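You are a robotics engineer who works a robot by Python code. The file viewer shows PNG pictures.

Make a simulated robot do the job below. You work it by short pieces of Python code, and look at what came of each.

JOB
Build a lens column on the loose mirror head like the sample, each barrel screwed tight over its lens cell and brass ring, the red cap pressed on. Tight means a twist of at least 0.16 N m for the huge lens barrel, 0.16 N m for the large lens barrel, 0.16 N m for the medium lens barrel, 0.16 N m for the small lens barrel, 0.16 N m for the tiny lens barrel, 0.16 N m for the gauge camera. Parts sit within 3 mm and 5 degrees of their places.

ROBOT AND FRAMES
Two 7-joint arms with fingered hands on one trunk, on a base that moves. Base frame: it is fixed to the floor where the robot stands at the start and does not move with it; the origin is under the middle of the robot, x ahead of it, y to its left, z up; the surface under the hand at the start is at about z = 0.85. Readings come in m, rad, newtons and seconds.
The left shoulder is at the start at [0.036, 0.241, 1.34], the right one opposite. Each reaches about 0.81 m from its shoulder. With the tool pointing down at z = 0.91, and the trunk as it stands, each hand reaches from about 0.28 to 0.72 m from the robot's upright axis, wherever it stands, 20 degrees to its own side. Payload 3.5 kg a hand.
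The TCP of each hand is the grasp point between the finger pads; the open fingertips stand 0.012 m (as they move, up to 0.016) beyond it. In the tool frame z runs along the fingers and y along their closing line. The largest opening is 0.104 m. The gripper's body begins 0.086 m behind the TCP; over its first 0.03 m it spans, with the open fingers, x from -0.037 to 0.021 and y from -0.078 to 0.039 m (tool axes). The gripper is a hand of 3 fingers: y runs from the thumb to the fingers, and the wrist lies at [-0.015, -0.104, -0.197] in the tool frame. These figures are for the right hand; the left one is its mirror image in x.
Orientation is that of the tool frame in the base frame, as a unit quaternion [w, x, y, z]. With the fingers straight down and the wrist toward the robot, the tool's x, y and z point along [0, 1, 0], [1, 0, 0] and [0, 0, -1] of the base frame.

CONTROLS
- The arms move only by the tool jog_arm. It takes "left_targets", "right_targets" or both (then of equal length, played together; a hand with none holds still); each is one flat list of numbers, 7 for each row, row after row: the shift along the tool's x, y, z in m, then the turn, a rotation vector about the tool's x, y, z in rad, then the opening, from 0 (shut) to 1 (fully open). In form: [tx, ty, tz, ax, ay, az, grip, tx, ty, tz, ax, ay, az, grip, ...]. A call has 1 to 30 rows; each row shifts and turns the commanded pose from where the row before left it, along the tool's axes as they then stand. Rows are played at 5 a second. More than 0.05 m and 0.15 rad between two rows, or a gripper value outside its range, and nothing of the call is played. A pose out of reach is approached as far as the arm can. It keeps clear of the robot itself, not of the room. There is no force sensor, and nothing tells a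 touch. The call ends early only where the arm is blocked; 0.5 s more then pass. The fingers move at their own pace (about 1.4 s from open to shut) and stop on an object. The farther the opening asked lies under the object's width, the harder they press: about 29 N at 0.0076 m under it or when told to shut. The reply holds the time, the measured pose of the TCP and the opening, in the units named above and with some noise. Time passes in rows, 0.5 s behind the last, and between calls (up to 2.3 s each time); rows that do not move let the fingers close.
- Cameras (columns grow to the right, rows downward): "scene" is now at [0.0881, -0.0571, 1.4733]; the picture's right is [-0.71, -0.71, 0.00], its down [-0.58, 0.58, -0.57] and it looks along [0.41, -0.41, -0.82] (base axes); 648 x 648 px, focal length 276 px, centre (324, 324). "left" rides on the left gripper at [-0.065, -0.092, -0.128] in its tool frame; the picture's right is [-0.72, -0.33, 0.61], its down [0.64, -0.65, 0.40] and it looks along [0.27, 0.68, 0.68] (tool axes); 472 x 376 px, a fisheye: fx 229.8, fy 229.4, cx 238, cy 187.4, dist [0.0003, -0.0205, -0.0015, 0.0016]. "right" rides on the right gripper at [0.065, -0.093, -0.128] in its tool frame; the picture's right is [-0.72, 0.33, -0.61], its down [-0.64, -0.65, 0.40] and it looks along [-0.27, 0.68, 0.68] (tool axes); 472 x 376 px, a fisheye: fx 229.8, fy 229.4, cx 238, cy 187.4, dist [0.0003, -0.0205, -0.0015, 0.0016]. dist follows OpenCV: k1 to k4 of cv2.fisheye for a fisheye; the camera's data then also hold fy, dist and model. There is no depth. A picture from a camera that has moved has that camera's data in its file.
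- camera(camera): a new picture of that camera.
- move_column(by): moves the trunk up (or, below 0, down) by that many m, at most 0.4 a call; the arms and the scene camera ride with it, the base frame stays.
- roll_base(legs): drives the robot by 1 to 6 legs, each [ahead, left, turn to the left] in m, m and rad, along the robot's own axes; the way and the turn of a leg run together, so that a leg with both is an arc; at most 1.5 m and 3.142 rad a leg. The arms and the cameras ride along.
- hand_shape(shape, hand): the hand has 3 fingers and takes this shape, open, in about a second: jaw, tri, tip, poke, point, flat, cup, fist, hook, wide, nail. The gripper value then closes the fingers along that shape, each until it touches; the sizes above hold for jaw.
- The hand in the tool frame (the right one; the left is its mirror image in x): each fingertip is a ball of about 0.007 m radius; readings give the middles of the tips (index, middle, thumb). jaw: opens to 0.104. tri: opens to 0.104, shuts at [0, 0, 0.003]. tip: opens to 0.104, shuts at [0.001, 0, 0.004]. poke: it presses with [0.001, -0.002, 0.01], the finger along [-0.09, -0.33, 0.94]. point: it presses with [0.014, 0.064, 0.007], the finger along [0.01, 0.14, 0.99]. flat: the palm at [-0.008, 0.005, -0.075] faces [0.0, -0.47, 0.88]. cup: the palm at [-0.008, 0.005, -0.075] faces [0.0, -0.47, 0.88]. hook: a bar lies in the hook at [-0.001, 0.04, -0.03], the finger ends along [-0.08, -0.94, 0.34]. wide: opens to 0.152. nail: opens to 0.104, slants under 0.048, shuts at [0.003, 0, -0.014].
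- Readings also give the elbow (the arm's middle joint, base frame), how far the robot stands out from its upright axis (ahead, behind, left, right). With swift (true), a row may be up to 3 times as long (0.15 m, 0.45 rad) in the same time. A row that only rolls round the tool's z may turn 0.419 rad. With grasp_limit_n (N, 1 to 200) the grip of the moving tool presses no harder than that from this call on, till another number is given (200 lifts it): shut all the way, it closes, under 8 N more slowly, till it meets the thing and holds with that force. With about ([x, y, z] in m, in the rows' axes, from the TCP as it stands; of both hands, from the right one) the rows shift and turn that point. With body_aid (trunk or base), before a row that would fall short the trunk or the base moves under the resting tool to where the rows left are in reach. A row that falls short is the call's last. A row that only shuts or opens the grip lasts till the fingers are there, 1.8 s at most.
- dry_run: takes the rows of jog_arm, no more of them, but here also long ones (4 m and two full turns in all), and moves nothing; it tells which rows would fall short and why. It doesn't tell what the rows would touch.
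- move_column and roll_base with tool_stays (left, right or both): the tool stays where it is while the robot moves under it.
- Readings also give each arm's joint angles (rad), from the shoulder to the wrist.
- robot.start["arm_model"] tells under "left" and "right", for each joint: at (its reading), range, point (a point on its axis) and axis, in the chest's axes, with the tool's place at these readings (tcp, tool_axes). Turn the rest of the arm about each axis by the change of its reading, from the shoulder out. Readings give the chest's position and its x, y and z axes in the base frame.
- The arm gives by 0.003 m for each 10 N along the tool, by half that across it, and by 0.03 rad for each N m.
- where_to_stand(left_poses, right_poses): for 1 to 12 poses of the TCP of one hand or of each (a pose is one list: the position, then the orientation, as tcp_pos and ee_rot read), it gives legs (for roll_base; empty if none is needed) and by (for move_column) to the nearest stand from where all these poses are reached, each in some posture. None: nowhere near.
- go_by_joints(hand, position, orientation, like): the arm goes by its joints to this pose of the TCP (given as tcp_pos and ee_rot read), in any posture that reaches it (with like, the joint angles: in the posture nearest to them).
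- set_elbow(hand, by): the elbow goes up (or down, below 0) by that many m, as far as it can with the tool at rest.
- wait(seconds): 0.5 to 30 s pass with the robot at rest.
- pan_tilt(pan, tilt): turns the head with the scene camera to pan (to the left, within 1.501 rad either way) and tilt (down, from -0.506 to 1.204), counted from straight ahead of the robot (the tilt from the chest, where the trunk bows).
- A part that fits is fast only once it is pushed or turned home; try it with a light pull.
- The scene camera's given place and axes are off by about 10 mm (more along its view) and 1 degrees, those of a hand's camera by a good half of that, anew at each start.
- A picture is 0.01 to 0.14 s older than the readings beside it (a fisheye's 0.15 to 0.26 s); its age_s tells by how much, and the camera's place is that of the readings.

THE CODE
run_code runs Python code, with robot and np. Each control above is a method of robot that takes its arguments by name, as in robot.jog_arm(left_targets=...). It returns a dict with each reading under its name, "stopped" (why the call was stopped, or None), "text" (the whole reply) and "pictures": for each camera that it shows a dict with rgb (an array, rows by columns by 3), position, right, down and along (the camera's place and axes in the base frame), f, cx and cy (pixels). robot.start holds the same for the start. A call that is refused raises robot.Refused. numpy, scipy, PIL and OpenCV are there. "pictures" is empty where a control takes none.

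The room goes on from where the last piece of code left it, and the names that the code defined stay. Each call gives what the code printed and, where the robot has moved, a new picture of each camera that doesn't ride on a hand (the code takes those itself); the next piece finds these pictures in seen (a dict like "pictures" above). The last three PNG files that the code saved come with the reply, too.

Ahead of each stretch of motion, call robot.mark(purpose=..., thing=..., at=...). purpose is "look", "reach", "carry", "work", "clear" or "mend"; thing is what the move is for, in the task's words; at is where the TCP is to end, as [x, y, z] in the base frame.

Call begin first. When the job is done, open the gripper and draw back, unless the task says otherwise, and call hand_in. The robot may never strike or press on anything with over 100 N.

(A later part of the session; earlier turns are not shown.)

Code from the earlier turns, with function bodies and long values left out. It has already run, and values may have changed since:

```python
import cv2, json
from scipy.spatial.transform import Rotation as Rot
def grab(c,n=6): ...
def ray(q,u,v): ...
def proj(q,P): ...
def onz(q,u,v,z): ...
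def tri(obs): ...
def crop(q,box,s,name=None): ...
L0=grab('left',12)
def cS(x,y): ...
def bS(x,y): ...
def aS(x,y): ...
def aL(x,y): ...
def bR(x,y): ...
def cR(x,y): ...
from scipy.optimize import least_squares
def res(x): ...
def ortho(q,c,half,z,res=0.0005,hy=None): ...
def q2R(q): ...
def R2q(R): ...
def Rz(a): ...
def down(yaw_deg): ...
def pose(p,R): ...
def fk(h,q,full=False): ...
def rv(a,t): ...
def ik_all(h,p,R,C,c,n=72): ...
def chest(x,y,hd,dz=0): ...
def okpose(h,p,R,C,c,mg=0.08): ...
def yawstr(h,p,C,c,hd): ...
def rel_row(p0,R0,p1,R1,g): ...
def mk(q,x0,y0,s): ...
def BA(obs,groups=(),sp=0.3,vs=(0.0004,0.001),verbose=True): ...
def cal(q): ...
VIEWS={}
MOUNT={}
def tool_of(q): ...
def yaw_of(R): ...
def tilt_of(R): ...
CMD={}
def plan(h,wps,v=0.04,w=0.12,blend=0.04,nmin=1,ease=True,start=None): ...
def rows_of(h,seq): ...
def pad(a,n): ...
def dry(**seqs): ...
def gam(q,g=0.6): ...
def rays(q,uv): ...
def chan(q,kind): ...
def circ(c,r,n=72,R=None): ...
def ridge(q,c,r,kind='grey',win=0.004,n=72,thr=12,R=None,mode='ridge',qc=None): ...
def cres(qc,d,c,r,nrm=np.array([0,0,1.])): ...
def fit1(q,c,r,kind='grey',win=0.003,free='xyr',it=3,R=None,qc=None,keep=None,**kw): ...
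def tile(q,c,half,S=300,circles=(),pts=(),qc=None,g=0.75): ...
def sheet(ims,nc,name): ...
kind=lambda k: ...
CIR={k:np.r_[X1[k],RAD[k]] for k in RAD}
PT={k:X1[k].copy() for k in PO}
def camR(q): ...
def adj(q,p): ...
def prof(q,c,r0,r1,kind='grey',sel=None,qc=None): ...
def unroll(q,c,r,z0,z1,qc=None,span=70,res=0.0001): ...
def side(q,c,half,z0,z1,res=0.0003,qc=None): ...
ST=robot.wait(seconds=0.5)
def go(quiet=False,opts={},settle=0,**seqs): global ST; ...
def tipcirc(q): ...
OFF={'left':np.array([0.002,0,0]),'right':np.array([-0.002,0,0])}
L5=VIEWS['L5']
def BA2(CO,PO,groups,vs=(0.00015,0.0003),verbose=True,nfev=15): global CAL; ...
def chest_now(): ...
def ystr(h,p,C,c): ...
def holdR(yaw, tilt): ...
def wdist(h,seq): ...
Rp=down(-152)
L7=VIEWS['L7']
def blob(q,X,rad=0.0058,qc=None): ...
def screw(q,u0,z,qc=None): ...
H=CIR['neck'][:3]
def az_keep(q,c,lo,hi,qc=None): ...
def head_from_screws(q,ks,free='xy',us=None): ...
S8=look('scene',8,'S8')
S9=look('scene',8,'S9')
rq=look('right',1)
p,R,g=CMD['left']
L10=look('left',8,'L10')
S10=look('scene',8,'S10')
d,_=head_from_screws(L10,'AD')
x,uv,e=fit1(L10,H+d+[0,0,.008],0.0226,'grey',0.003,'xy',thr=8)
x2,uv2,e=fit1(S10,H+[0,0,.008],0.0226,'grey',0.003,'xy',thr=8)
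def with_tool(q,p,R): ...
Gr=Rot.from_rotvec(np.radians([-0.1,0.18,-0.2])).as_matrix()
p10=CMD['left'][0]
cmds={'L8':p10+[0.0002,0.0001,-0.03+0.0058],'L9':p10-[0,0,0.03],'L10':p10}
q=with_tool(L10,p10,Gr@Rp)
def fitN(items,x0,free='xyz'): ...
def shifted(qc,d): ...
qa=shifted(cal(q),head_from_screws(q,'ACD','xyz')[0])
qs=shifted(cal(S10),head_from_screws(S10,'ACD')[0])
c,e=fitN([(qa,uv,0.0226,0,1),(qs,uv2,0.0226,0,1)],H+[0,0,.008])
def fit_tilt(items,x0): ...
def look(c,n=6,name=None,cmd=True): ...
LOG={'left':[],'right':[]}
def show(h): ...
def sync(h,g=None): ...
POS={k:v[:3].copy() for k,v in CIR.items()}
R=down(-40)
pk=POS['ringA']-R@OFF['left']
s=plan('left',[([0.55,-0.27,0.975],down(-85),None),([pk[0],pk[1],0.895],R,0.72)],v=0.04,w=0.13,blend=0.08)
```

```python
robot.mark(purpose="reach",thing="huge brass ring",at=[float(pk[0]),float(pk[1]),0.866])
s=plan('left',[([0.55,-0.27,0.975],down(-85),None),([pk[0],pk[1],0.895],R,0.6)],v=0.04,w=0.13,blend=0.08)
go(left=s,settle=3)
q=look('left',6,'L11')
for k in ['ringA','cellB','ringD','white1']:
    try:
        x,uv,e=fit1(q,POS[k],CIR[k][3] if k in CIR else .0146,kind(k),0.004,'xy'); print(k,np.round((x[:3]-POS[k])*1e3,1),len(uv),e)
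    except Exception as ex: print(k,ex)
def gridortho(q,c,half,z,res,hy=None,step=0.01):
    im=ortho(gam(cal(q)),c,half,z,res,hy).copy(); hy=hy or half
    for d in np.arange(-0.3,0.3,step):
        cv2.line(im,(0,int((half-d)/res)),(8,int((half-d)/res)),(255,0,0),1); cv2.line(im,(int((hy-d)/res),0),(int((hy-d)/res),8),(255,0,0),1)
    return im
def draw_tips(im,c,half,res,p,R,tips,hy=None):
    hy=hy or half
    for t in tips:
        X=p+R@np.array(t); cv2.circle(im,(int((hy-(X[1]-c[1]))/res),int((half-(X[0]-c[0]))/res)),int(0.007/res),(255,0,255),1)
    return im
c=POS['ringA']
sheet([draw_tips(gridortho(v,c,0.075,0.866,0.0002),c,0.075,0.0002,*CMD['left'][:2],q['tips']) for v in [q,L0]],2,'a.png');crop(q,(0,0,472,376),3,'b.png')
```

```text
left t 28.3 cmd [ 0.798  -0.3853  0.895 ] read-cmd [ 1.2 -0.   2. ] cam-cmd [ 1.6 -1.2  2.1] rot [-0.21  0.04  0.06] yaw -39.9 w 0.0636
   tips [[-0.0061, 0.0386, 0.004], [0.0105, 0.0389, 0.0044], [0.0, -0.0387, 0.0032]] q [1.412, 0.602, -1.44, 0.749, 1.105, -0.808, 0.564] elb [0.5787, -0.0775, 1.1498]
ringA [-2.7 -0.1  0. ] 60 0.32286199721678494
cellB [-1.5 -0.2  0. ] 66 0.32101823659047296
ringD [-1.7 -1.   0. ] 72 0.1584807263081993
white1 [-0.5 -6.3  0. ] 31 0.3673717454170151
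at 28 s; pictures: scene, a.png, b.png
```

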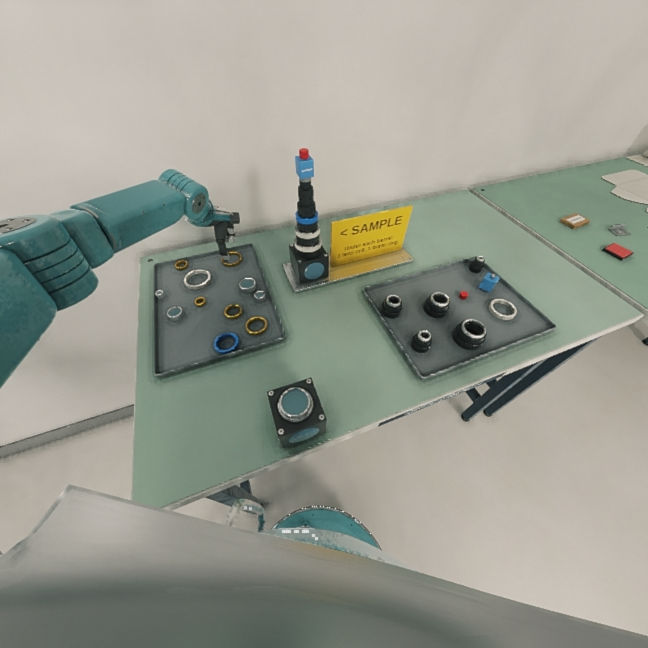

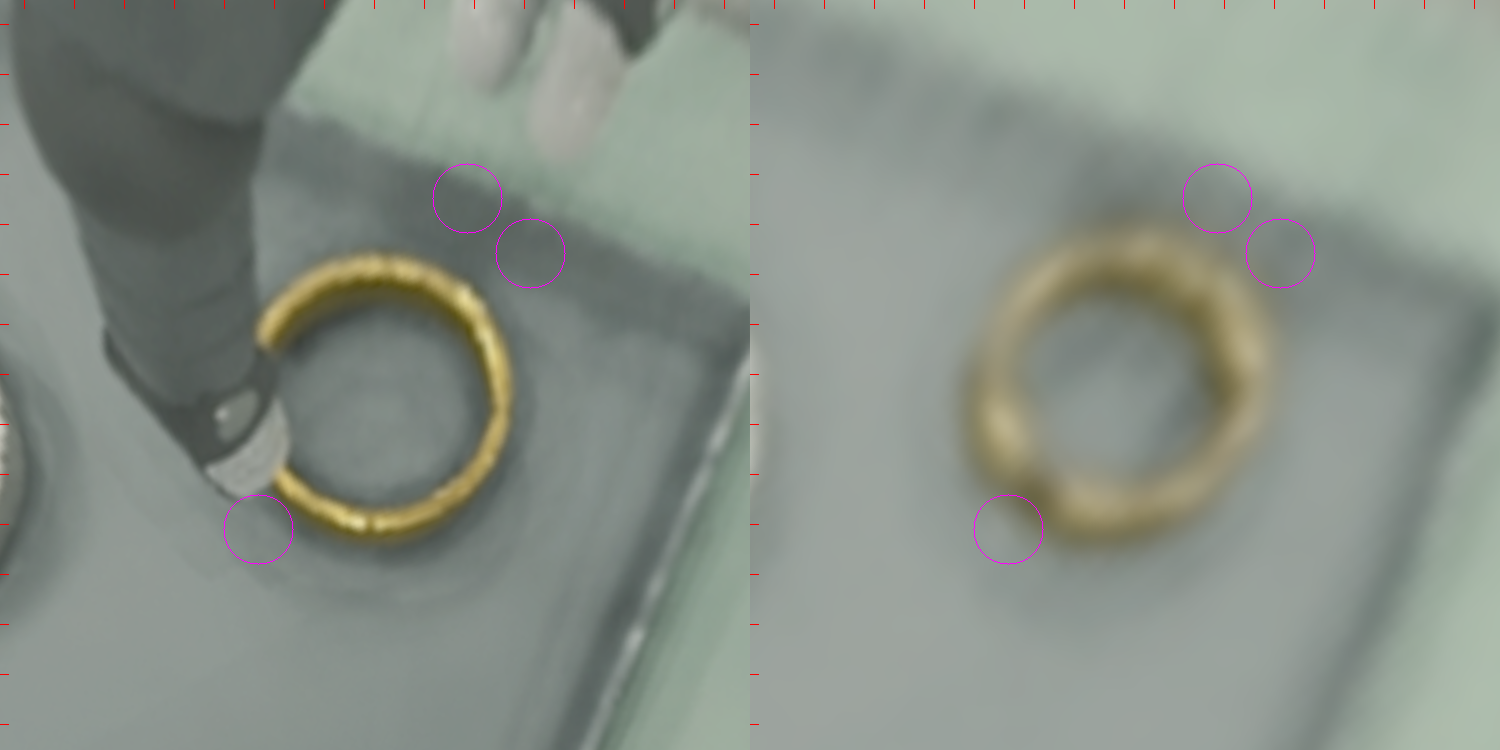

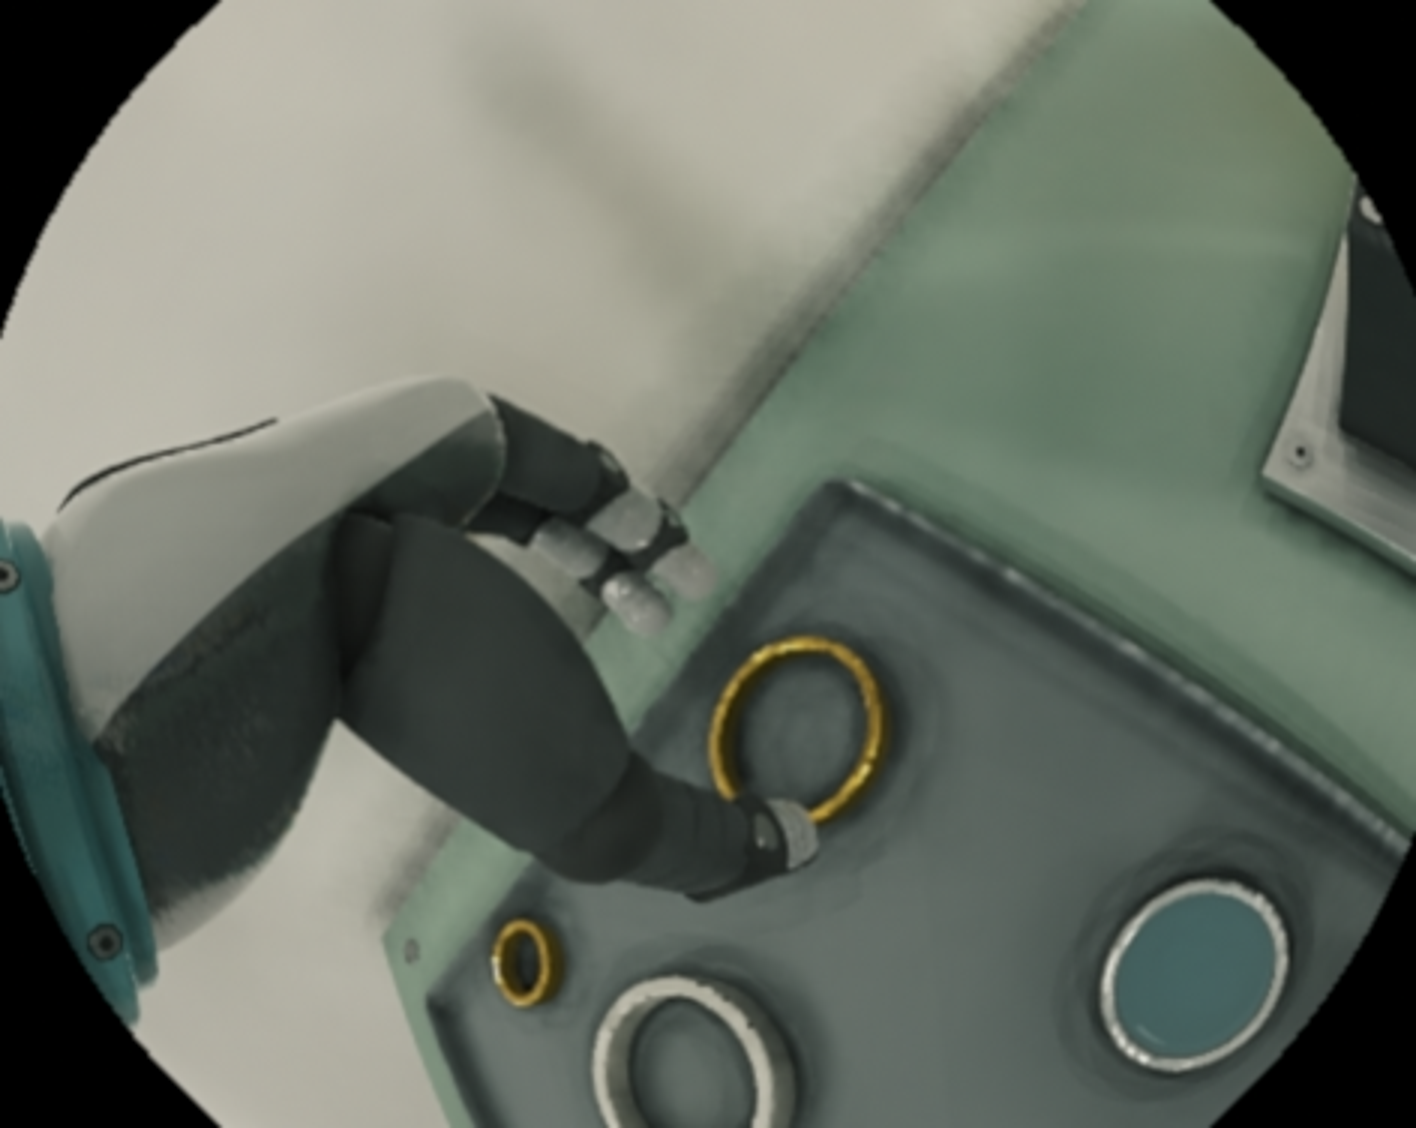

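```python
def register(q,ks,free='xyz',win=0.004):
    """where the known parts appear relative to their recorded places (= minus the hand's true offset)"""
    qc=cal(q); it=[]
    for k in ks:
        x,uv,e=fit1(q,POS[k],RADI[k],kind(k),win,'xy'); it.append((k,rays(q,uv),x[:3]-POS[k]))
    n=len(free); f=lambda d:np.concatenate([cres(qc,D,POS[k]+np.r_[d,np.zeros(3-n)],RADI[k]) for k,D,_ in it])
    s=least_squares(f,np.r_[it[0][2][:2],0][:n],loss='cauchy',f_scale=0.35,x_scale=1e-3); return np.r_[s.x,np.zeros(3-n)],np.sqrt(np.mean(s.fun**2)).round(2)
RADI={k:v[3] for k,v in CIR.items()}; RADI.update(ringD=0.0146,cellE=0.0074,ringA=0.0259)
q=VIEWS['L11']
print(register(q,['ringA','cellB']),register(q,['ringA','cellB','ringD']),register(q,['ringA']))
d,_=register(q,['ringA','cellB','ringD'])
c=fit1(q,POS['ringA']+d,RADI['ringA'],'brass',0.003,'xy')[0][:3]; print(c)
R=down(-45); p=c-R@np.array([0.002,0.0003,0]); p[2]=c[2]+0.0030
go(left=plan('left',[(p+[0,0,0.012],R,0.55),(p,R,0.55)],v=0.01,blend=0.005),settle=2)
q=look('left',6,'L12'); x,uv,e=fit1(q,c,RADI['ringA'],'brass',0.003,'xy'); print(x[:3]-c, register(q,['ringA','cellB','ringD']))
sheet([tile(q,c,0.055,800,tipcirc(q),uv)],1,'a.png')
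```

```text
(array([-1.68472624e-03, -2.19117073e-05, -1.46601489e-03]), np.float64(0.22)) (array([-0.00163826, -0.00012503, -0.00104009]), np.float64(0.41)) (array([-2.18197693e-03, -4.24825048e-05, -8.48810158e-04]), np.float64(0.24))
[ 0.79735273 -0.38396302  0.86363612]
left t 29.8 cmd [ 0.7957 -0.3852  0.8666] read-cmd [1.2 2.8 1. ] cam-cmd [1.7 1.2 0.6] rot [-0.04  0.04  0.03] yaw -45.0 w 0.0575
   tips [[-0.0053, 0.0357, 0.0042], [0.0114, 0.0353, 0.0042], [-0.0003, -0.0365, 0.0035]] q [1.351, 0.571, -1.403, 0.661, 1.178, -0.721, 0.384] elb [0.5724, -0.0803, 1.1362]
[ 0.00142176 -0.00124568  0.        ] (array([-0.00083176, -0.0015548 , -0.00018926]), np.float64(0.36))
at 30 s; pictures: scene, a.png
```

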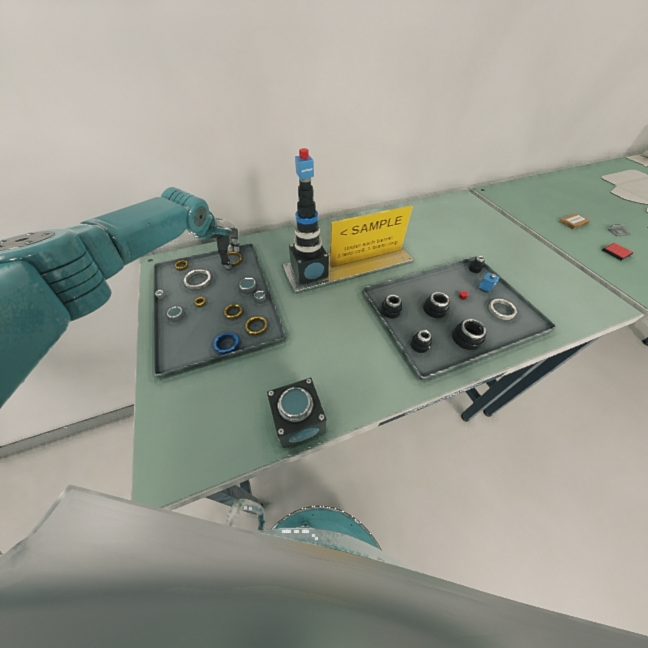

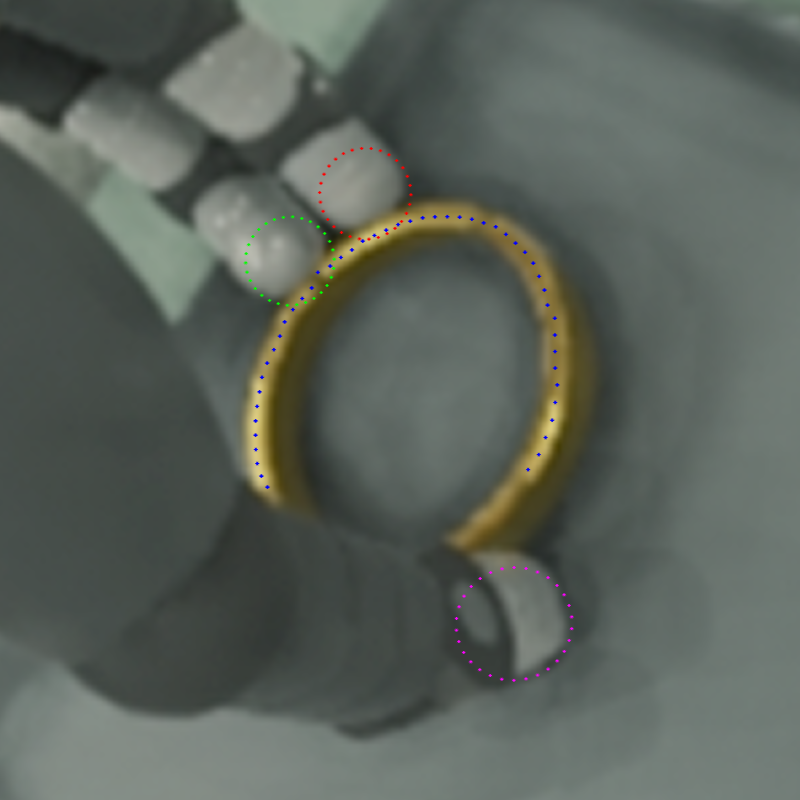

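```python
p,R,g=CMD['left']
go(left=[(p,R,0.0)],opts=dict(grasp_limit_n=10),settle=1)
def held_fit(q,k,ztool,guess=(0,-0.001),thr=10,free='xy',R_=None,win=0.004):
    p,R=tool_of(q); c=p+R@np.array([guess[0],guess[1],ztool]); x,uv,e=fit1(q,c,RADI[k],kind(k),win,free,thr=thr); return R.T@(x[:3]-p),uv,round(e,2)
def tips_centre(t):
    t=np.array(t)[:,:2]; A=2*(t[1:]-t[0]); b=(t[1:]**2).sum(1)-(t[0]**2).sum(); c=np.linalg.solve(A,b); return np.round(c,4),round(np.linalg.norm(t[0]-c),4)
q=look('left',6,'L13'); d,e=register(q,['cellB','ringD']); print(d,e)
zt=p[2]-(POS['ringA'][2]+d[2]); h,uv,e=held_fit(q,'ringA',zt); print(h,len(uv),e,held_fit(q,'ringA',zt,free='xyz')[::2],tips_centre(q['tips']))
print(fit_tilt([(cal(q),uv,RADI['ringA'],0,1)],p+R@h))
sheet([tile(q,p+R@h,0.055,800,tipcirc(q),uv)],1,'a.png')
```

```text
left t 31.0 cmd [ 0.7957 -0.3852  0.8666] read-cmd [1.3 2.9 0.8] cam-cmd [1.7 1.3 0.3] rot [0.04 0.12 0.03] yaw -45.0 w 0.0469
   tips [[-0.0064, 0.0311, 0.0035], [0.0111, 0.0312, 0.0044], [-0.0005, -0.0319, 0.003]] q [1.351, 0.571, -1.403, 0.658, 1.18, -0.723, 0.38] elb [0.5731, -0.0847, 1.1322]
[-0.00089259 -0.00177653  0.00053091] 0.27
[ 0.00174698 -0.00011582  0.001429  ] 45 0.29 (array([ 0.00141712, -0.0009662 ,  0.00049238]), 0.24) (array([0.0025, 0.0002]), np.float64(0.0322))
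(array([ 0.79680227, -0.38382435,  0.86526441]), array([-0.6, -0.7]), np.float64(0.22934046029733005))
at 31 s; pictures: scene, a.png
```

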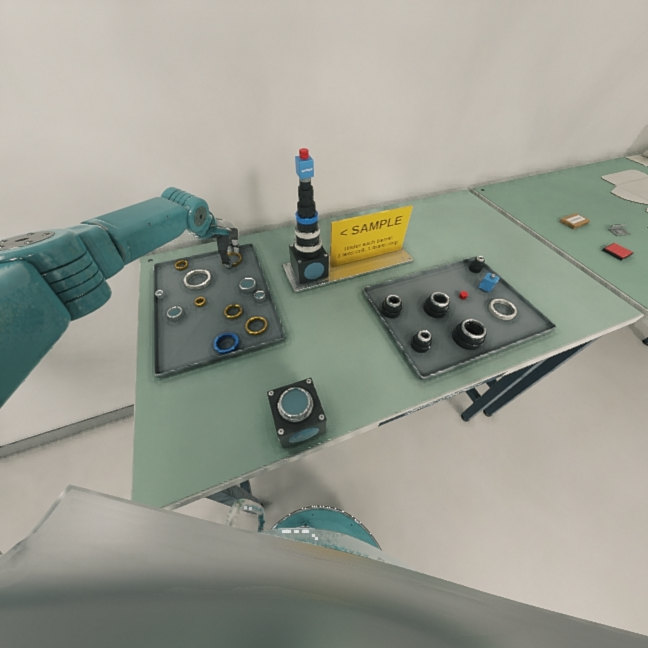

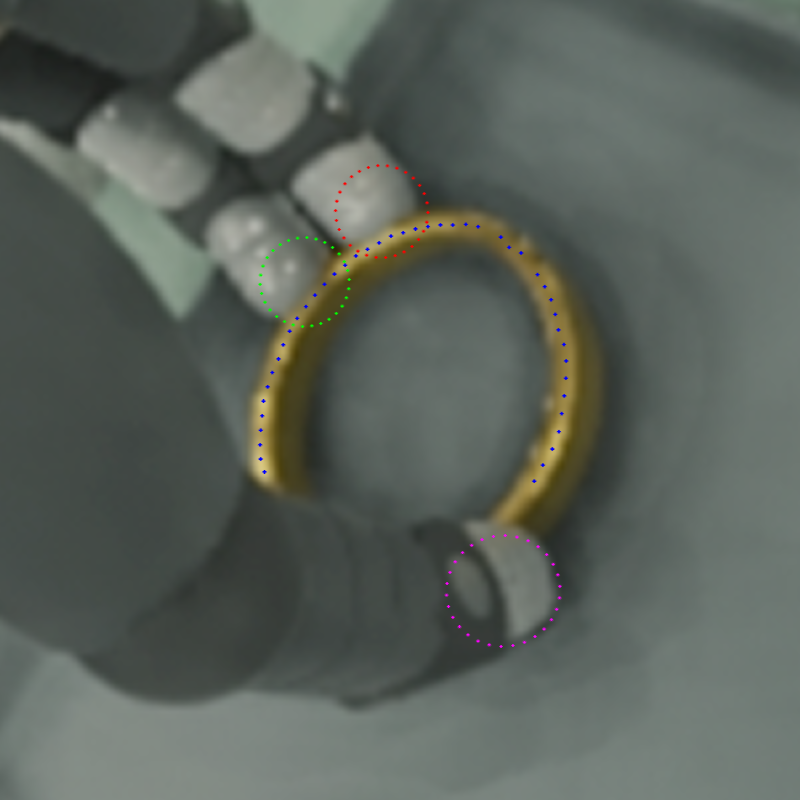

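```python
HELD=np.array([0.0017,-0.0003,0.0012]); CELLTOP=np.array([0.3329,-0.2335,0.937])
p,R,_=CMD['left']
sL=plan('left',[(p+[0,0,0.045],None,None),([0.55,-0.27,0.975],down(-85),None),([0.36,-0.236,0.975],down(-148),None),(CELLTOP+[0,0,0.013]-Rp@HELD,Rp,None)],v=0.035,w=0.13,blend=0.03)
Rr=down(10); pr=POS['barA']-Rr@OFF['right']
sR=plan('right',[([0.15,-0.61,0.98],down(-5),0.85),([pr[0],pr[1],0.925],Rr,0.78)],v=0.03,w=0.1,blend=0.05)
dry(left=sL,right=sR)
t=plan('right',[([pr[0],pr[1],0.875],None,None)],start=sR[-1],v=.05)
t+=plan('right',[([pr[0],pr[1],0.97],None,None),([H[0],H[1],0.97],down(130),None),([H[0],H[1],0.94],None,None),(None,down(-30),None)],start=t[-1],v=.12,w=.4,ease=False,blend=0)
dry(right=sR[3::4]+[sR[-1]]+t)
```

```text
21 rows: every row is in reach
20 rows: right hand would fall short: row 6, 9, 10, 11, 12, 13, 14, 15, 16, 17, 18, 19, 20 (row 6: joint 1, 2 at its end (1 is at the shoulder); short by 0.017 m and 0.0 rad; the last pose is in reach with the trunk moved by 0.1 m; with body_aid the robot looks for a place from which the rows are in reach)
at 31 s; pictures: scene
```

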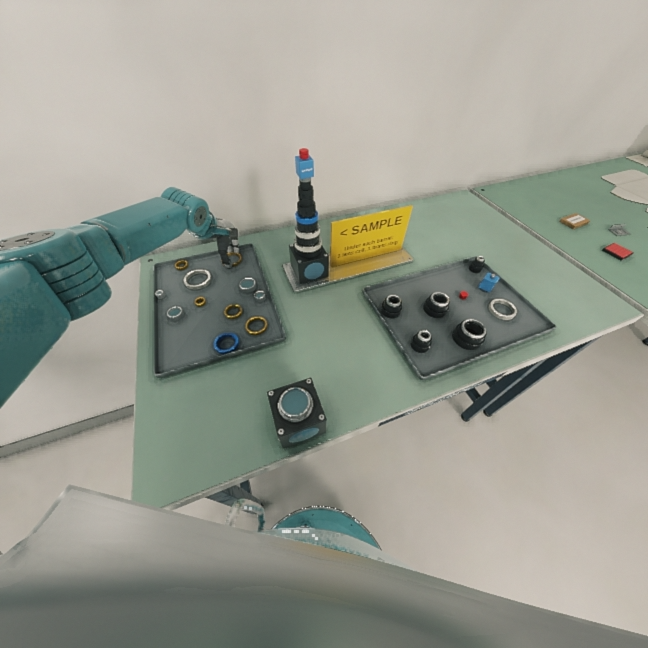

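```python
C,c=chest_now(); print(ST['chest position'],ST['trunk travel left (down, up)'])
def best(h,p,R,sgn6=-1):
    r=ik_all(h,p,R,*chest_now(),120)
    if r is None: return None
    Q,m,El,W=r; ok=(np.sign(Q[:,5])==sgn6)&(Q[:,1]<1.6)&(El[:,2]<0.1)&~((np.abs(El[:,1])<0.21)&(El[:,0]<0.17))
    if not ok.any(): return None
    i=np.flatnonzero(ok)[np.argmax(m[ok])]; return np.round(Q[i],2),m[i].round(2),np.round(El[i],2),np.round(W,2)
for y in [-40,-10,20]: print('barA',y,best('right',[pr[0],pr[1],0.875],down(y)))
print('barA high',best('right',[pr[0],pr[1],1.0],down(-10)))
for z in [0.94,1.1]:
    for y in [-40,-20,0,30,60,90,120,140]: print('col',z,y,best('right',[H[0],H[1],z],down(y)))
```

```text
[0.1057, -0.0731, 1.2204] [-0.315, 0.439]
barA -40 (array([ 1.47,  0.88, -1.76,  1.74,  0.83, -0.78,  0.94]), np.float64(0.78), array([ 0.23, -0.46, -0.03]), array([ 0.43, -0.27, -0.1 ]))
barA -10 (array([ 1.35,  0.89, -1.57,  1.55,  1.46, -0.67, -0.16]), np.float64(0.97), array([ 0.23, -0.46, -0.05]), array([ 0.46, -0.31, -0.1 ]))
barA 20 (array([ 1.25,  0.76, -1.32,  1.24,  1.85, -1.03, -1.05]), np.float64(0.98), array([ 0.25, -0.43, -0.07]), array([ 0.51, -0.33, -0.09]))
barA high (array([ 1.73,  0.96, -1.7 ,  1.67,  1.64, -0.83, -0.1 ]), np.float64(0.84), array([ 0.21, -0.47,  0.03]), array([ 0.44, -0.31,  0.03]))
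col 0.94 -40 (array([ 1.57, -0.1 , -1.8 ,  2.11,  0.77, -1.71,  1.98]), np.float64(0.29), array([ 0.32, -0.18, -0.01]), array([ 0.17,  0.05, -0.06]))
col 0.94 -20 (array([ 1.84, -0.06, -1.97,  2.18,  0.78, -1.27,  1.87]), np.float64(0.33), array([ 0.31, -0.2 ,  0.07]), array([ 0.19,  0.02, -0.06]))
col 0.94 0 (array([ 1.93,  0.02, -2.05,  2.18,  0.74, -0.92,  1.61]), np.float64(0.33), array([ 0.31, -0.22,  0.09]), array([ 0.22, -0.  , -0.06]))
col 0.94 30 (array([ 1.93,  0.11, -2.07,  2.07,  1.04, -0.5 ,  0.81]), np.float64(0.45), array([ 0.31, -0.25,  0.09]), array([ 0.28, -0.01, -0.05]))
col 0.94 60 (array([ 1.44,  0.21, -1.58,  1.85,  1.58, -0.98, -0.44]), np.float64(0.61), array([ 0.32, -0.28, -0.04]), array([ 0.33,  0.  , -0.05]))
col 0.94 90 (array([ 1.45,  0.06, -1.57,  1.58,  1.91, -1.23, -1.11]), np.float64(0.47), array([ 0.32, -0.23, -0.04]), array([ 0.36,  0.05, -0.04]))
col 0.94 120 (array([ 1.47, -0.13, -1.59,  1.33,  2.01, -1.55, -1.61]), np.float64(0.28), array([ 0.31, -0.17, -0.03]), array([ 0.37,  0.1 , -0.04]))
col 0.94 140 (array([ 1.46, -0.25, -1.58,  1.19,  1.96, -1.77, -1.9 ]), np.float64(0.15), array([ 0.3 , -0.14, -0.03]), array([ 0.37,  0.13, -0.04]))
col 1.1 -40 (array([ 1.86, -0.09, -1.38,  2.11,  1.19, -1.85,  1.86]), np.float64(0.16), array([ 0.3 , -0.19,  0.09]), array([0.16, 0.05, 0.1 ]))
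col 1.1 -20 (array([ 1.87,  0.04, -1.4 ,  2.18,  1.18, -1.59,  1.53]), np.float64(0.33), array([ 0.31, -0.23,  0.09]), array([0.17, 0.02, 0.1 ]))
col 1.1 0 (array([ 1.86,  0.16, -1.41,  2.19,  1.24, -1.34,  1.14]), np.float64(0.33), array([ 0.31, -0.26,  0.09]), array([ 0.2, -0. ,  0.1]))
col 1.1 30 (array([ 1.87,  0.25, -1.45,  2.07,  1.55, -1.03,  0.42]), np.float64(0.44), array([ 0.31, -0.29,  0.09]), array([ 0.26, -0.01,  0.11]))
col 1.1 60 (array([ 1.87,  0.21, -1.5 ,  1.85,  2.02, -1.02, -0.41]), np.float64(0.61), array([ 0.31, -0.27,  0.09]), array([0.31, 0.  , 0.11]))
col 1.1 90 (array([ 1.89,  0.06, -1.54,  1.58,  2.33, -1.28, -1.07]), np.float64(0.47), array([ 0.31, -0.23,  0.1 ]), array([0.34, 0.05, 0.12]))
col 1.1 120 (array([ 1.91, -0.12, -1.57,  1.33,  2.44, -1.61, -1.57]), np.float64(0.28), array([ 0.3 , -0.17,  0.1 ]), array([0.36, 0.1 , 0.12]))
col 1.1 140 (array([ 1.92, -0.25, -1.58,  1.2 ,  2.42, -1.82, -1.87]), np.float64(0.15), array([ 0.29, -0.14,  0.1 ]), array([0.35, 0.13, 0.12]))
at 31 s; pictures: none, as the robot has not moved
```

```python
robot.mark(purpose="carry",thing="huge brass ring",at=[0.333,-0.234,0.937])
go(left=sL,settle=3)
q=look('left',8,'L14'); S=look('scene',8,'S14'); p,R=tool_of(q)
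print('screws',head_from_screws(q,'AD'),head_from_screws(q,'AD','xyz'))
h,uv,e=held_fit(q,'ringA',HELD[2],HELD[:2],win=0.003); print('held',h,len(uv),e,held_fit(q,'ringA',HELD[2],HELD[:2],free='xyz',win=0.003)[::2]); c=p+R@h; print(c-CELLTOP)
x2,uv2,e=fit1(S,c,RADI['ringA'],'brass',0.003,'xy',thr=8); print('scene ring',x2[:3]-CELLTOP,len(uv2),e,head_from_screws(S,'ACD')[0])
sheet([tile(q,CELLTOP,0.048,750),tile(S,CELLTOP,0.048,750),tile(q,CELLTOP,0.048,750,[circ(CELLTOP,.0226),circ(c-[0,0,.008],.0275)],uv),tile(S,CELLTOP,0.048,750,[circ(CELLTOP,.0226),circ(c-[0,0,.008],.0275)],uv2)],2,'a.png')
```

```text
left t 35.9 cmd [ 0.3318 -0.2321  0.9512] read-cmd [ 0.7  1.3 -0.5] cam-cmd [ 1.2 -0.1 -0.3] rot [-0.1  -0.1   0.26] yaw -151.7 w 0.0002
   tips [[-0.0057, 0.0032, 0.0043], [0.0109, 0.0005, 0.0028], [0.0001, -0.0055, 0.0015]] q [1.398, 0.941, -1.525, 2.347, 1.525, -0.939, -0.356] elb [0.6083, 0.0245, 1.16]
screws (array([-0.00041275, -0.00065045,  0.        ]), array([ 0.25,  0.03, -0.25, -0.01])) (array([-0.0003579 , -0.00053774,  0.00024829]), array([ 0.22,  0.09, -0.23, -0.08]))
held [0.00206916 0.00028295 0.0012    ] 5 0.16 (array([0.00252323, 0.00099247, 0.00246321]), 0.24)
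[-0.0003414  -0.00059963  0.013     ]
scene ring [-0.00104277  0.00036789  0.013     ] 29 0.34414945196283225 [ 0.00013983 -0.00010633  0.        ]
at 36 s; pictures: scene, a.png
```

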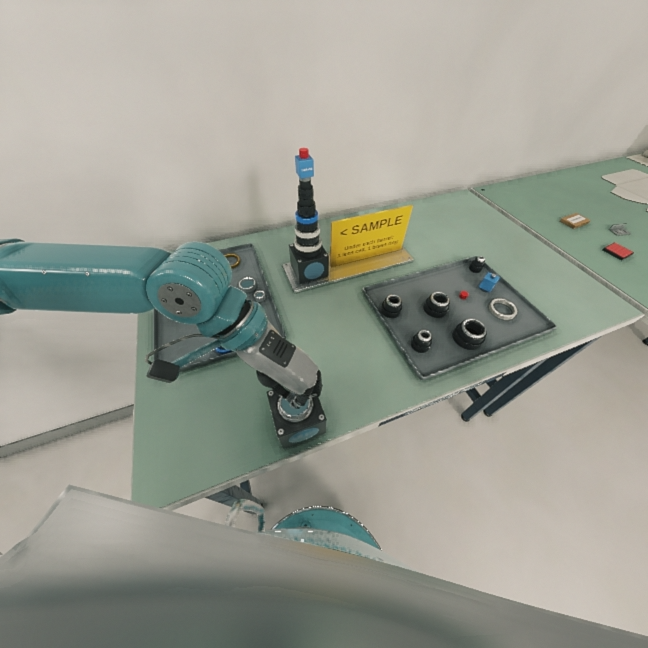

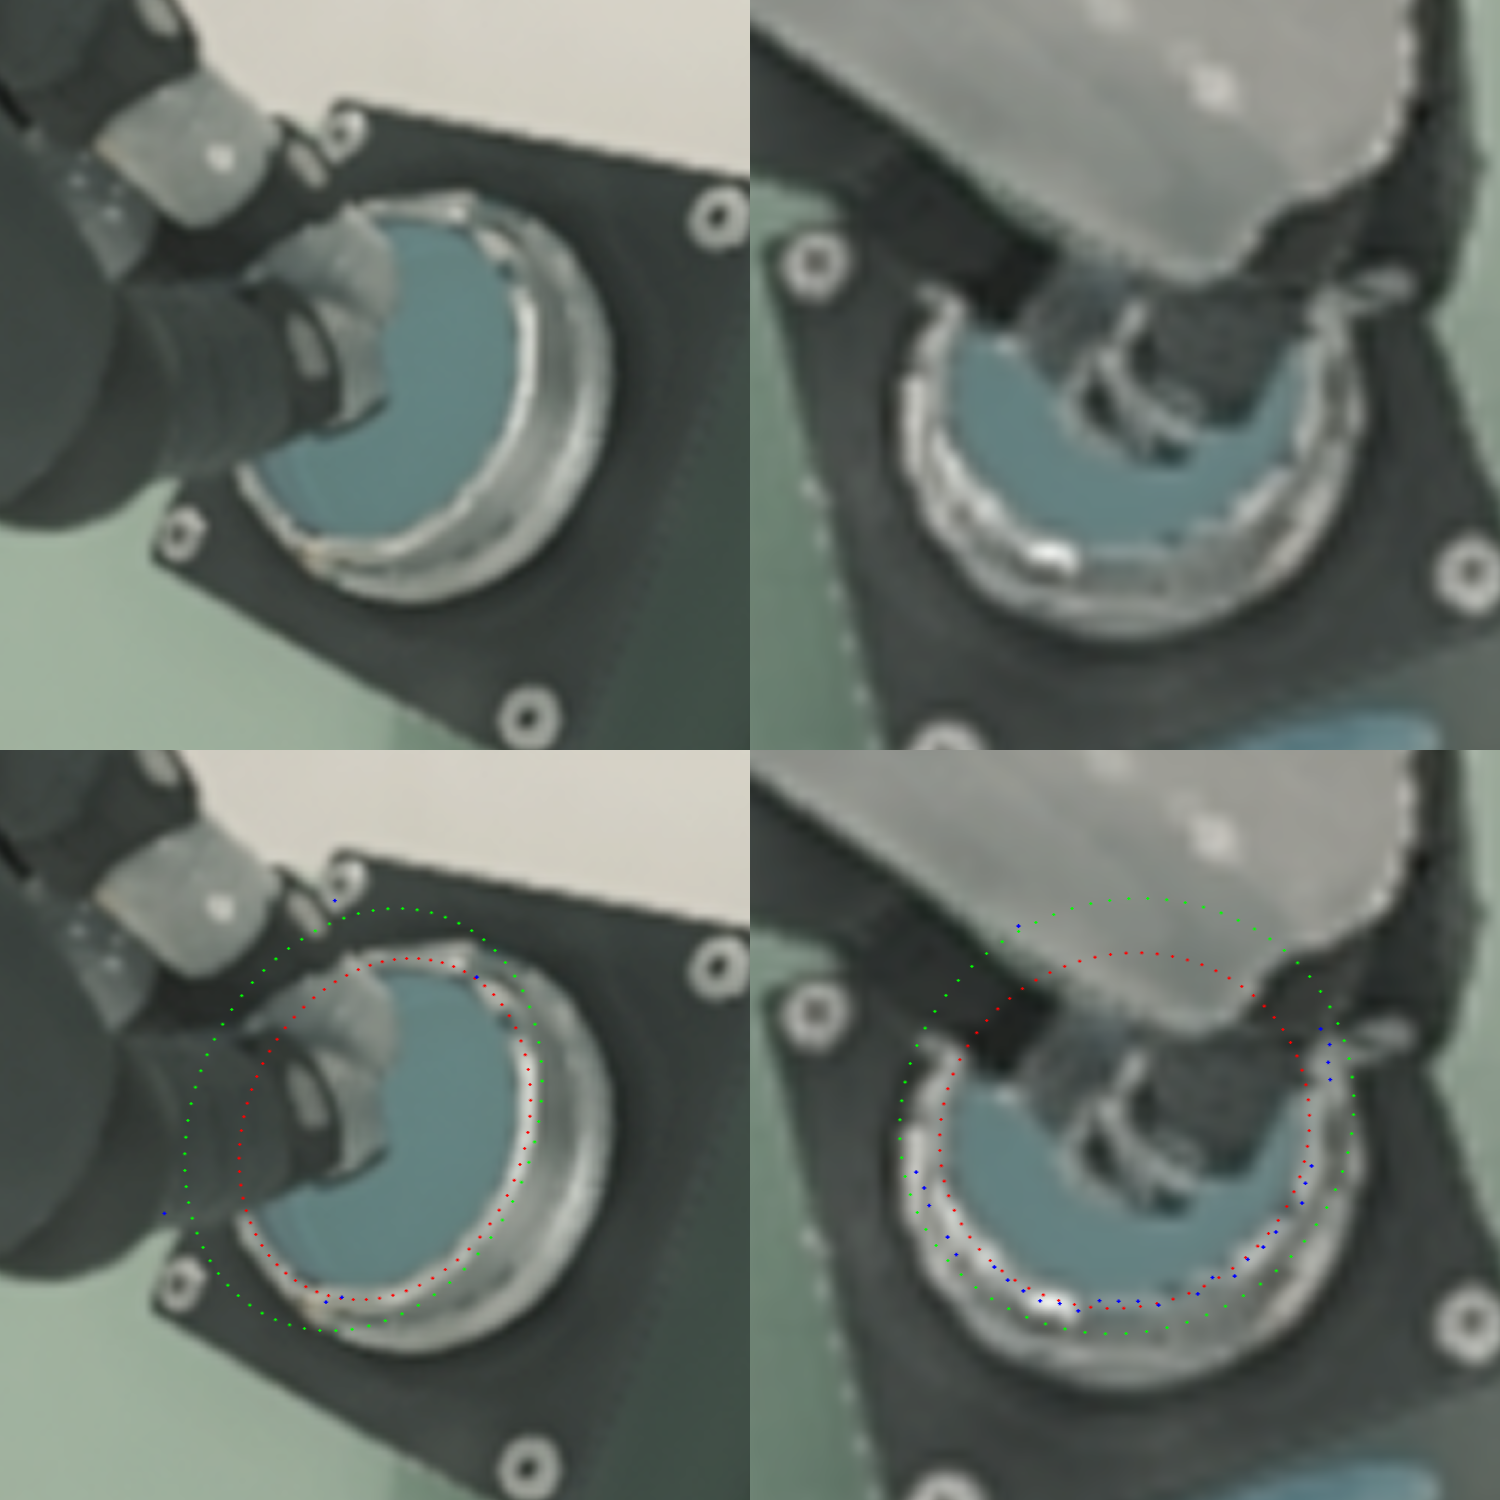

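```python
S14=VIEWS['S14']; S10=VIEWS['S10']
for nm in ['S4','S10','S14']:
    S=VIEWS[nm]; x,uv,e=fit1(S,POS['ringA'],RADI['ringA'],'brass',0.006,'xy',it=4,thr=6); print(nm,np.round((x[:3]-POS['ringA'])*1e3,1),len(uv),e)
sheet([tile(VIEWS[n],POS['ringA'],0.09,500) for n in ['S4','S10','S14']]+[tile(VIEWS[n],POS['ringA']+[0.002,0,0],0.045,500) for n in ['L12','L13']]+[tile(VIEWS['L6'],POS['cellA'],0.045,500)],3,'a.png')
for n in ['L12','L13']:
    q=VIEWS[n]; p,R=tool_of(q)
    print(n,[np.round(x*1e3,1) for x in (fit1(q,POS['ringA'],RADI['ringA'],'brass',0.004,'xyz')[0][:3]-POS['ringA'],)])
```

```text
S4 [ 0.1 -0.2  0. ] 69 0.14231893975806056
S10 [ 0.3 -0.4  0. ] 38 0.18747120288384658
S14 [-5.5  9.1  0. ] 41 0.1446327582339976
L12 [array([-1.1, -1.2, -0.4])]
L13 [array([-3.2,  0.3,  1.5])]
at 36 s; pictures: a.png
```

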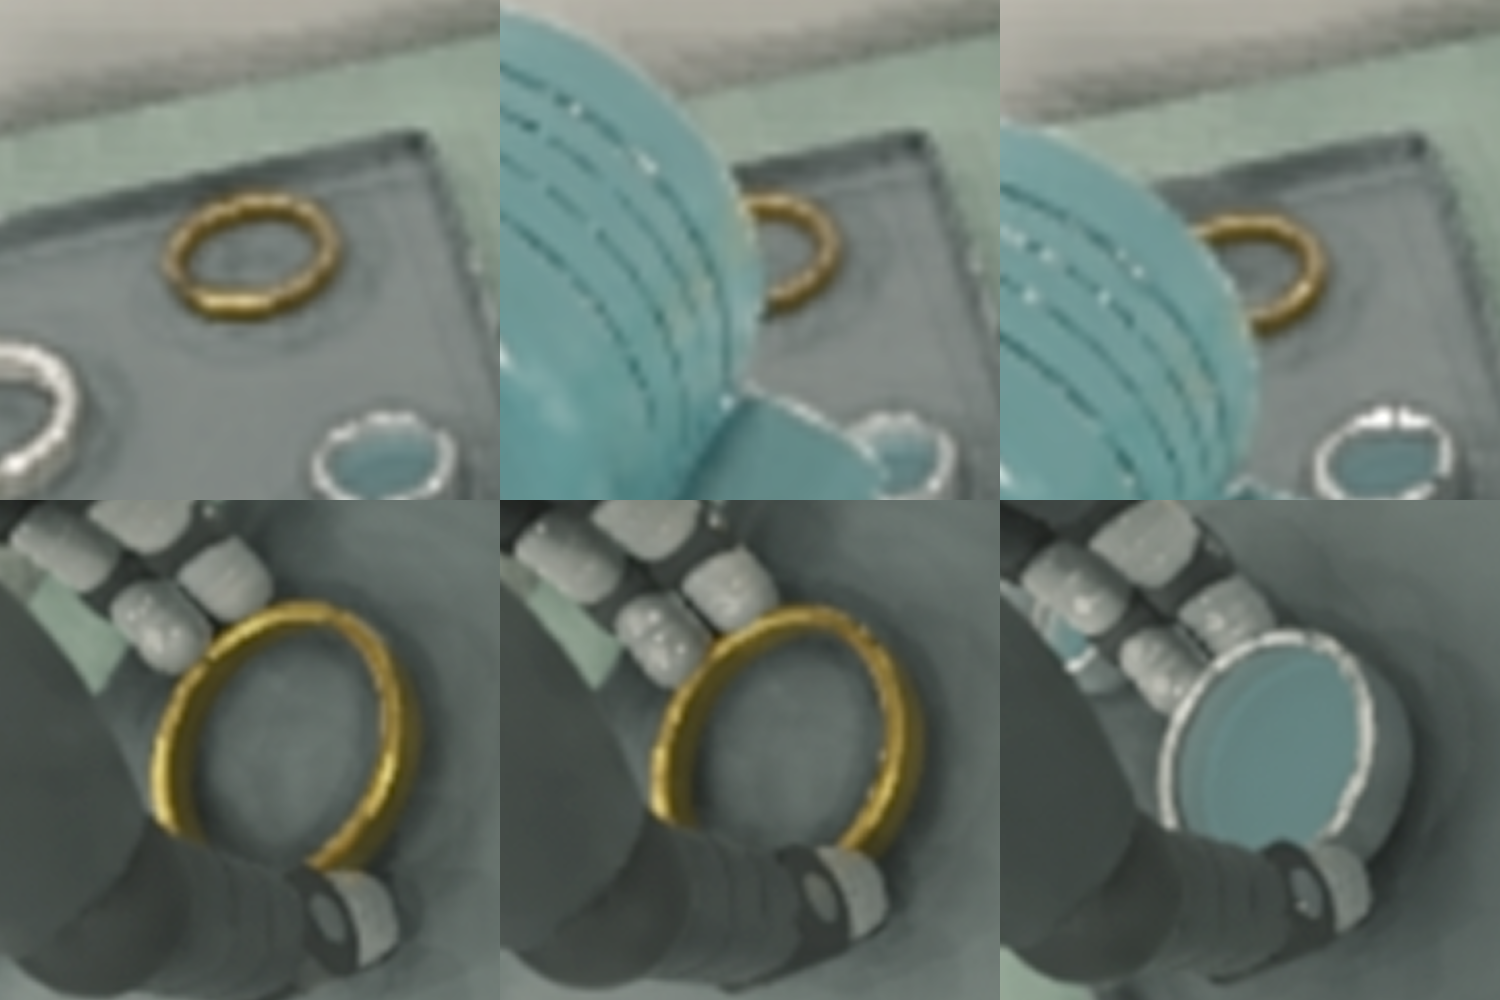

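```python
POS['ringA']=POS['ringA']+np.array([-0.0056,0.0093,0])
R=down(-42); pk=POS['ringA']-R@OFF['left']+[-0.001,-0.0008,0]
robot.mark(purpose="mend",thing="huge brass ring",at=[float(pk[0]),float(pk[1]),0.864])
p,_,_=CMD['left']
s=plan('left',[([0.36,-0.236,0.978],down(-148),0.1),([0.55,-0.27,0.975],down(-85),0.5),([pk[0],pk[1],0.91],R,0.62),([pk[0],pk[1],0.884],R,0.62)],v=0.04,w=0.13,blend=0.03)
go(left=s,settle=3)
q=look('left',6,'L15'); print(register(q,['cellB','ringD']))
x,uv,e=fit1(q,POS['ringA'],RADI['ringA'],'brass',0.005,'xy',it=4); print(x[:3]-POS['ringA'],len(uv),e, fit1(q,x[:3],RADI['ringA'],'brass',0.003,'xyz')[0][:3]-POS['ringA'])
sheet([tile(q,x[:3],0.07,800,tipcirc(q),uv)],1,'a.png')
```

```text
left t 40.4 cmd [ 0.7913 -0.3767  0.884 ] read-cmd [0.8 0.4 1.1] cam-cmd [-2.2 -0.7  1.8] rot [ 0.01 -0.31 -0.03] yaw -42.0 w 0.0629
   tips [[-0.0055, 0.0387, 0.0037], [0.0109, 0.0388, 0.0041], [0.0009, -0.0394, 0.0025]] q [1.367, 0.658, -1.415, 0.853, 1.058, -0.799, 0.585] elb [0.5877, -0.0597, 1.1412]
(array([ 0.00050957, -0.00104424, -0.00033595]), np.float64(0.21))
[-5.05562505e-05 -5.50336719e-04  0.00000000e+00] 53 0.3601315786648029 [ 0.00147383 -0.00090748 -0.00191716]
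at 40 s; pictures: scene, a.png
```

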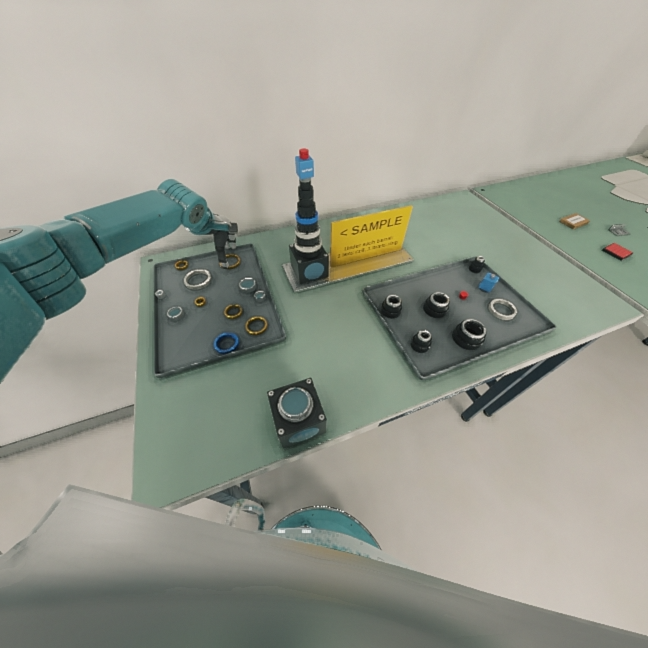

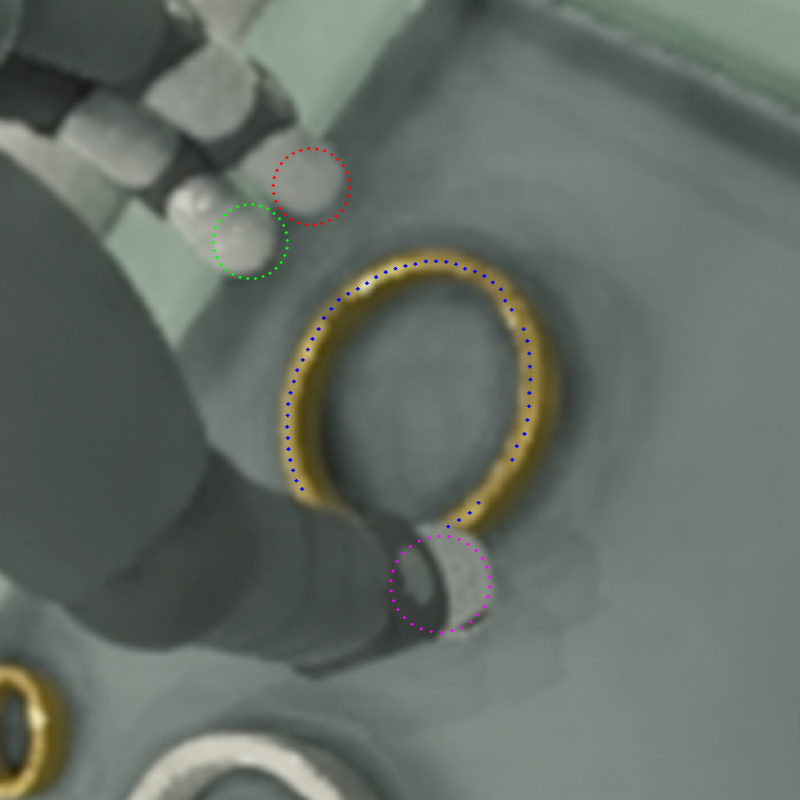

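```python
POS['ringA']=POS['ringA']+np.array([-0.0003,0.0004,0])
c=POS['ringA']+[0.0006,-0.001,0]; p=c-R@np.array([0.002,0,0]); p[2]=0.8635
go(left=plan('left',[(p+[0,0,0.008],R,0.58),(p,R,0.58)],v=0.006,blend=0.003),settle=2)
q=look('left',6,'L16'); print(register(q,['cellB','ringD']),register(q,['ringA','cellB','ringD']))
sheet([tile(q,c,0.055,800,tipcirc(q))],1,'a.png')
```

```text
left t 41.9 cmd [ 0.7926 -0.3765  0.8635] read-cmd [-0.2  0.5  1.7] cam-cmd [-0.1 -0.1  1.8] rot [-0.13 -0.32 -0.16] yaw -42.2 w 0.0598
   tips [[-0.0056, 0.0369, 0.0047], [0.0112, 0.0379, 0.0039], [-0.0004, -0.0379, 0.0029]] q [1.333, 0.621, -1.407, 0.778, 1.065, -0.75, 0.552] elb [0.5818, -0.0668, 1.1323]
(array([-0.00027982, -0.000687  , -0.00163215]), np.float64(0.19)) (array([-0.0002799 , -0.00064196, -0.00173196]), np.float64(0.25))
at 42 s; pictures: scene, a.png
```

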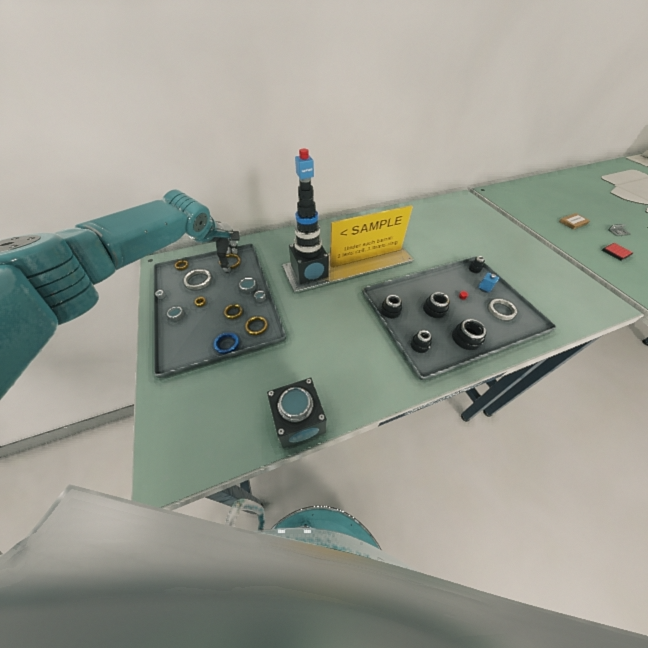

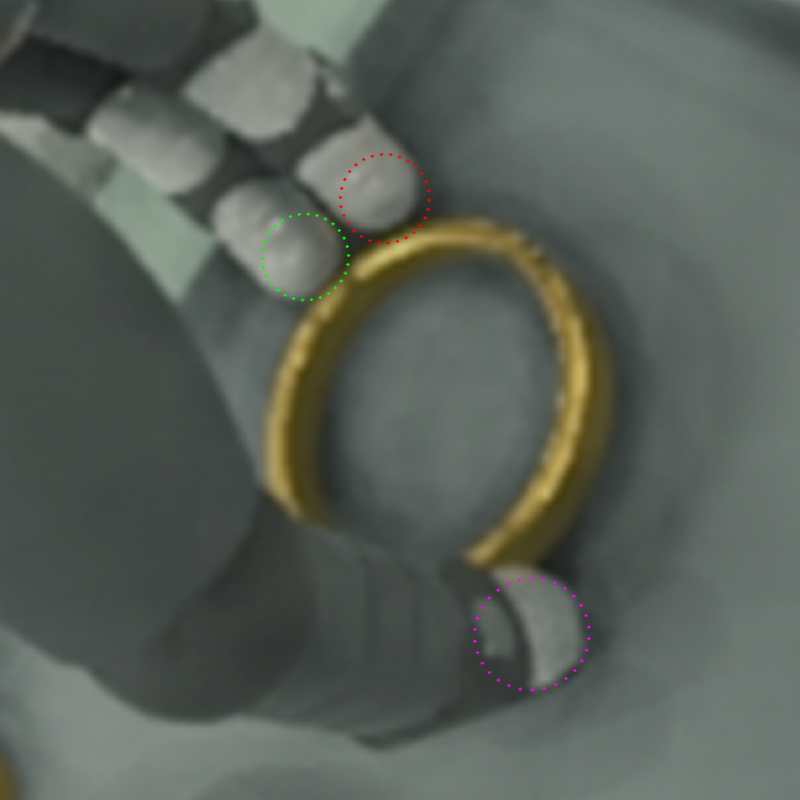

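```python
q=VIEWS['L16']; d=register(q,['ringA','cellB','ringD'])[0]
x=fit1(q,POS['ringA']+d,RADI['ringA'],'brass',0.003,'xy')[0][:3]
ims=[tile(q,x,0.036,750,[circ(x-[0,0,.006],.0275),circ(x-[0,0,.008],.0275),circ(x-[0,0,.008],.0243)],g=0.6),tile(q,x,0.036,750,g=0.6)]
x2=fit1(L5,POS['ringB'],RADI['ringB'],'brass',0.003,'xy')[0][:3]
ims+=[tile(L5,x2,0.032,750,[circ(x2-[0,0,.006],.0237),circ(x2-[0,0,.008],.0237),circ(x2-[0,0,.008],.0205)],g=0.6)]
x3=fit1(L5,POS['ringC'],RADI['ringC'],'brass',0.003,'xy')[0][:3]
ims+=[tile(L5,x3,0.03,750,[circ(x3-[0,0,.006],.020),circ(x3-[0,0,.008],.020),circ(x3-[0,0,.008],.0168)],g=0.6)]
sheet(ims,2,'a.png')
```

```text
at 42 s; pictures: a.png
```

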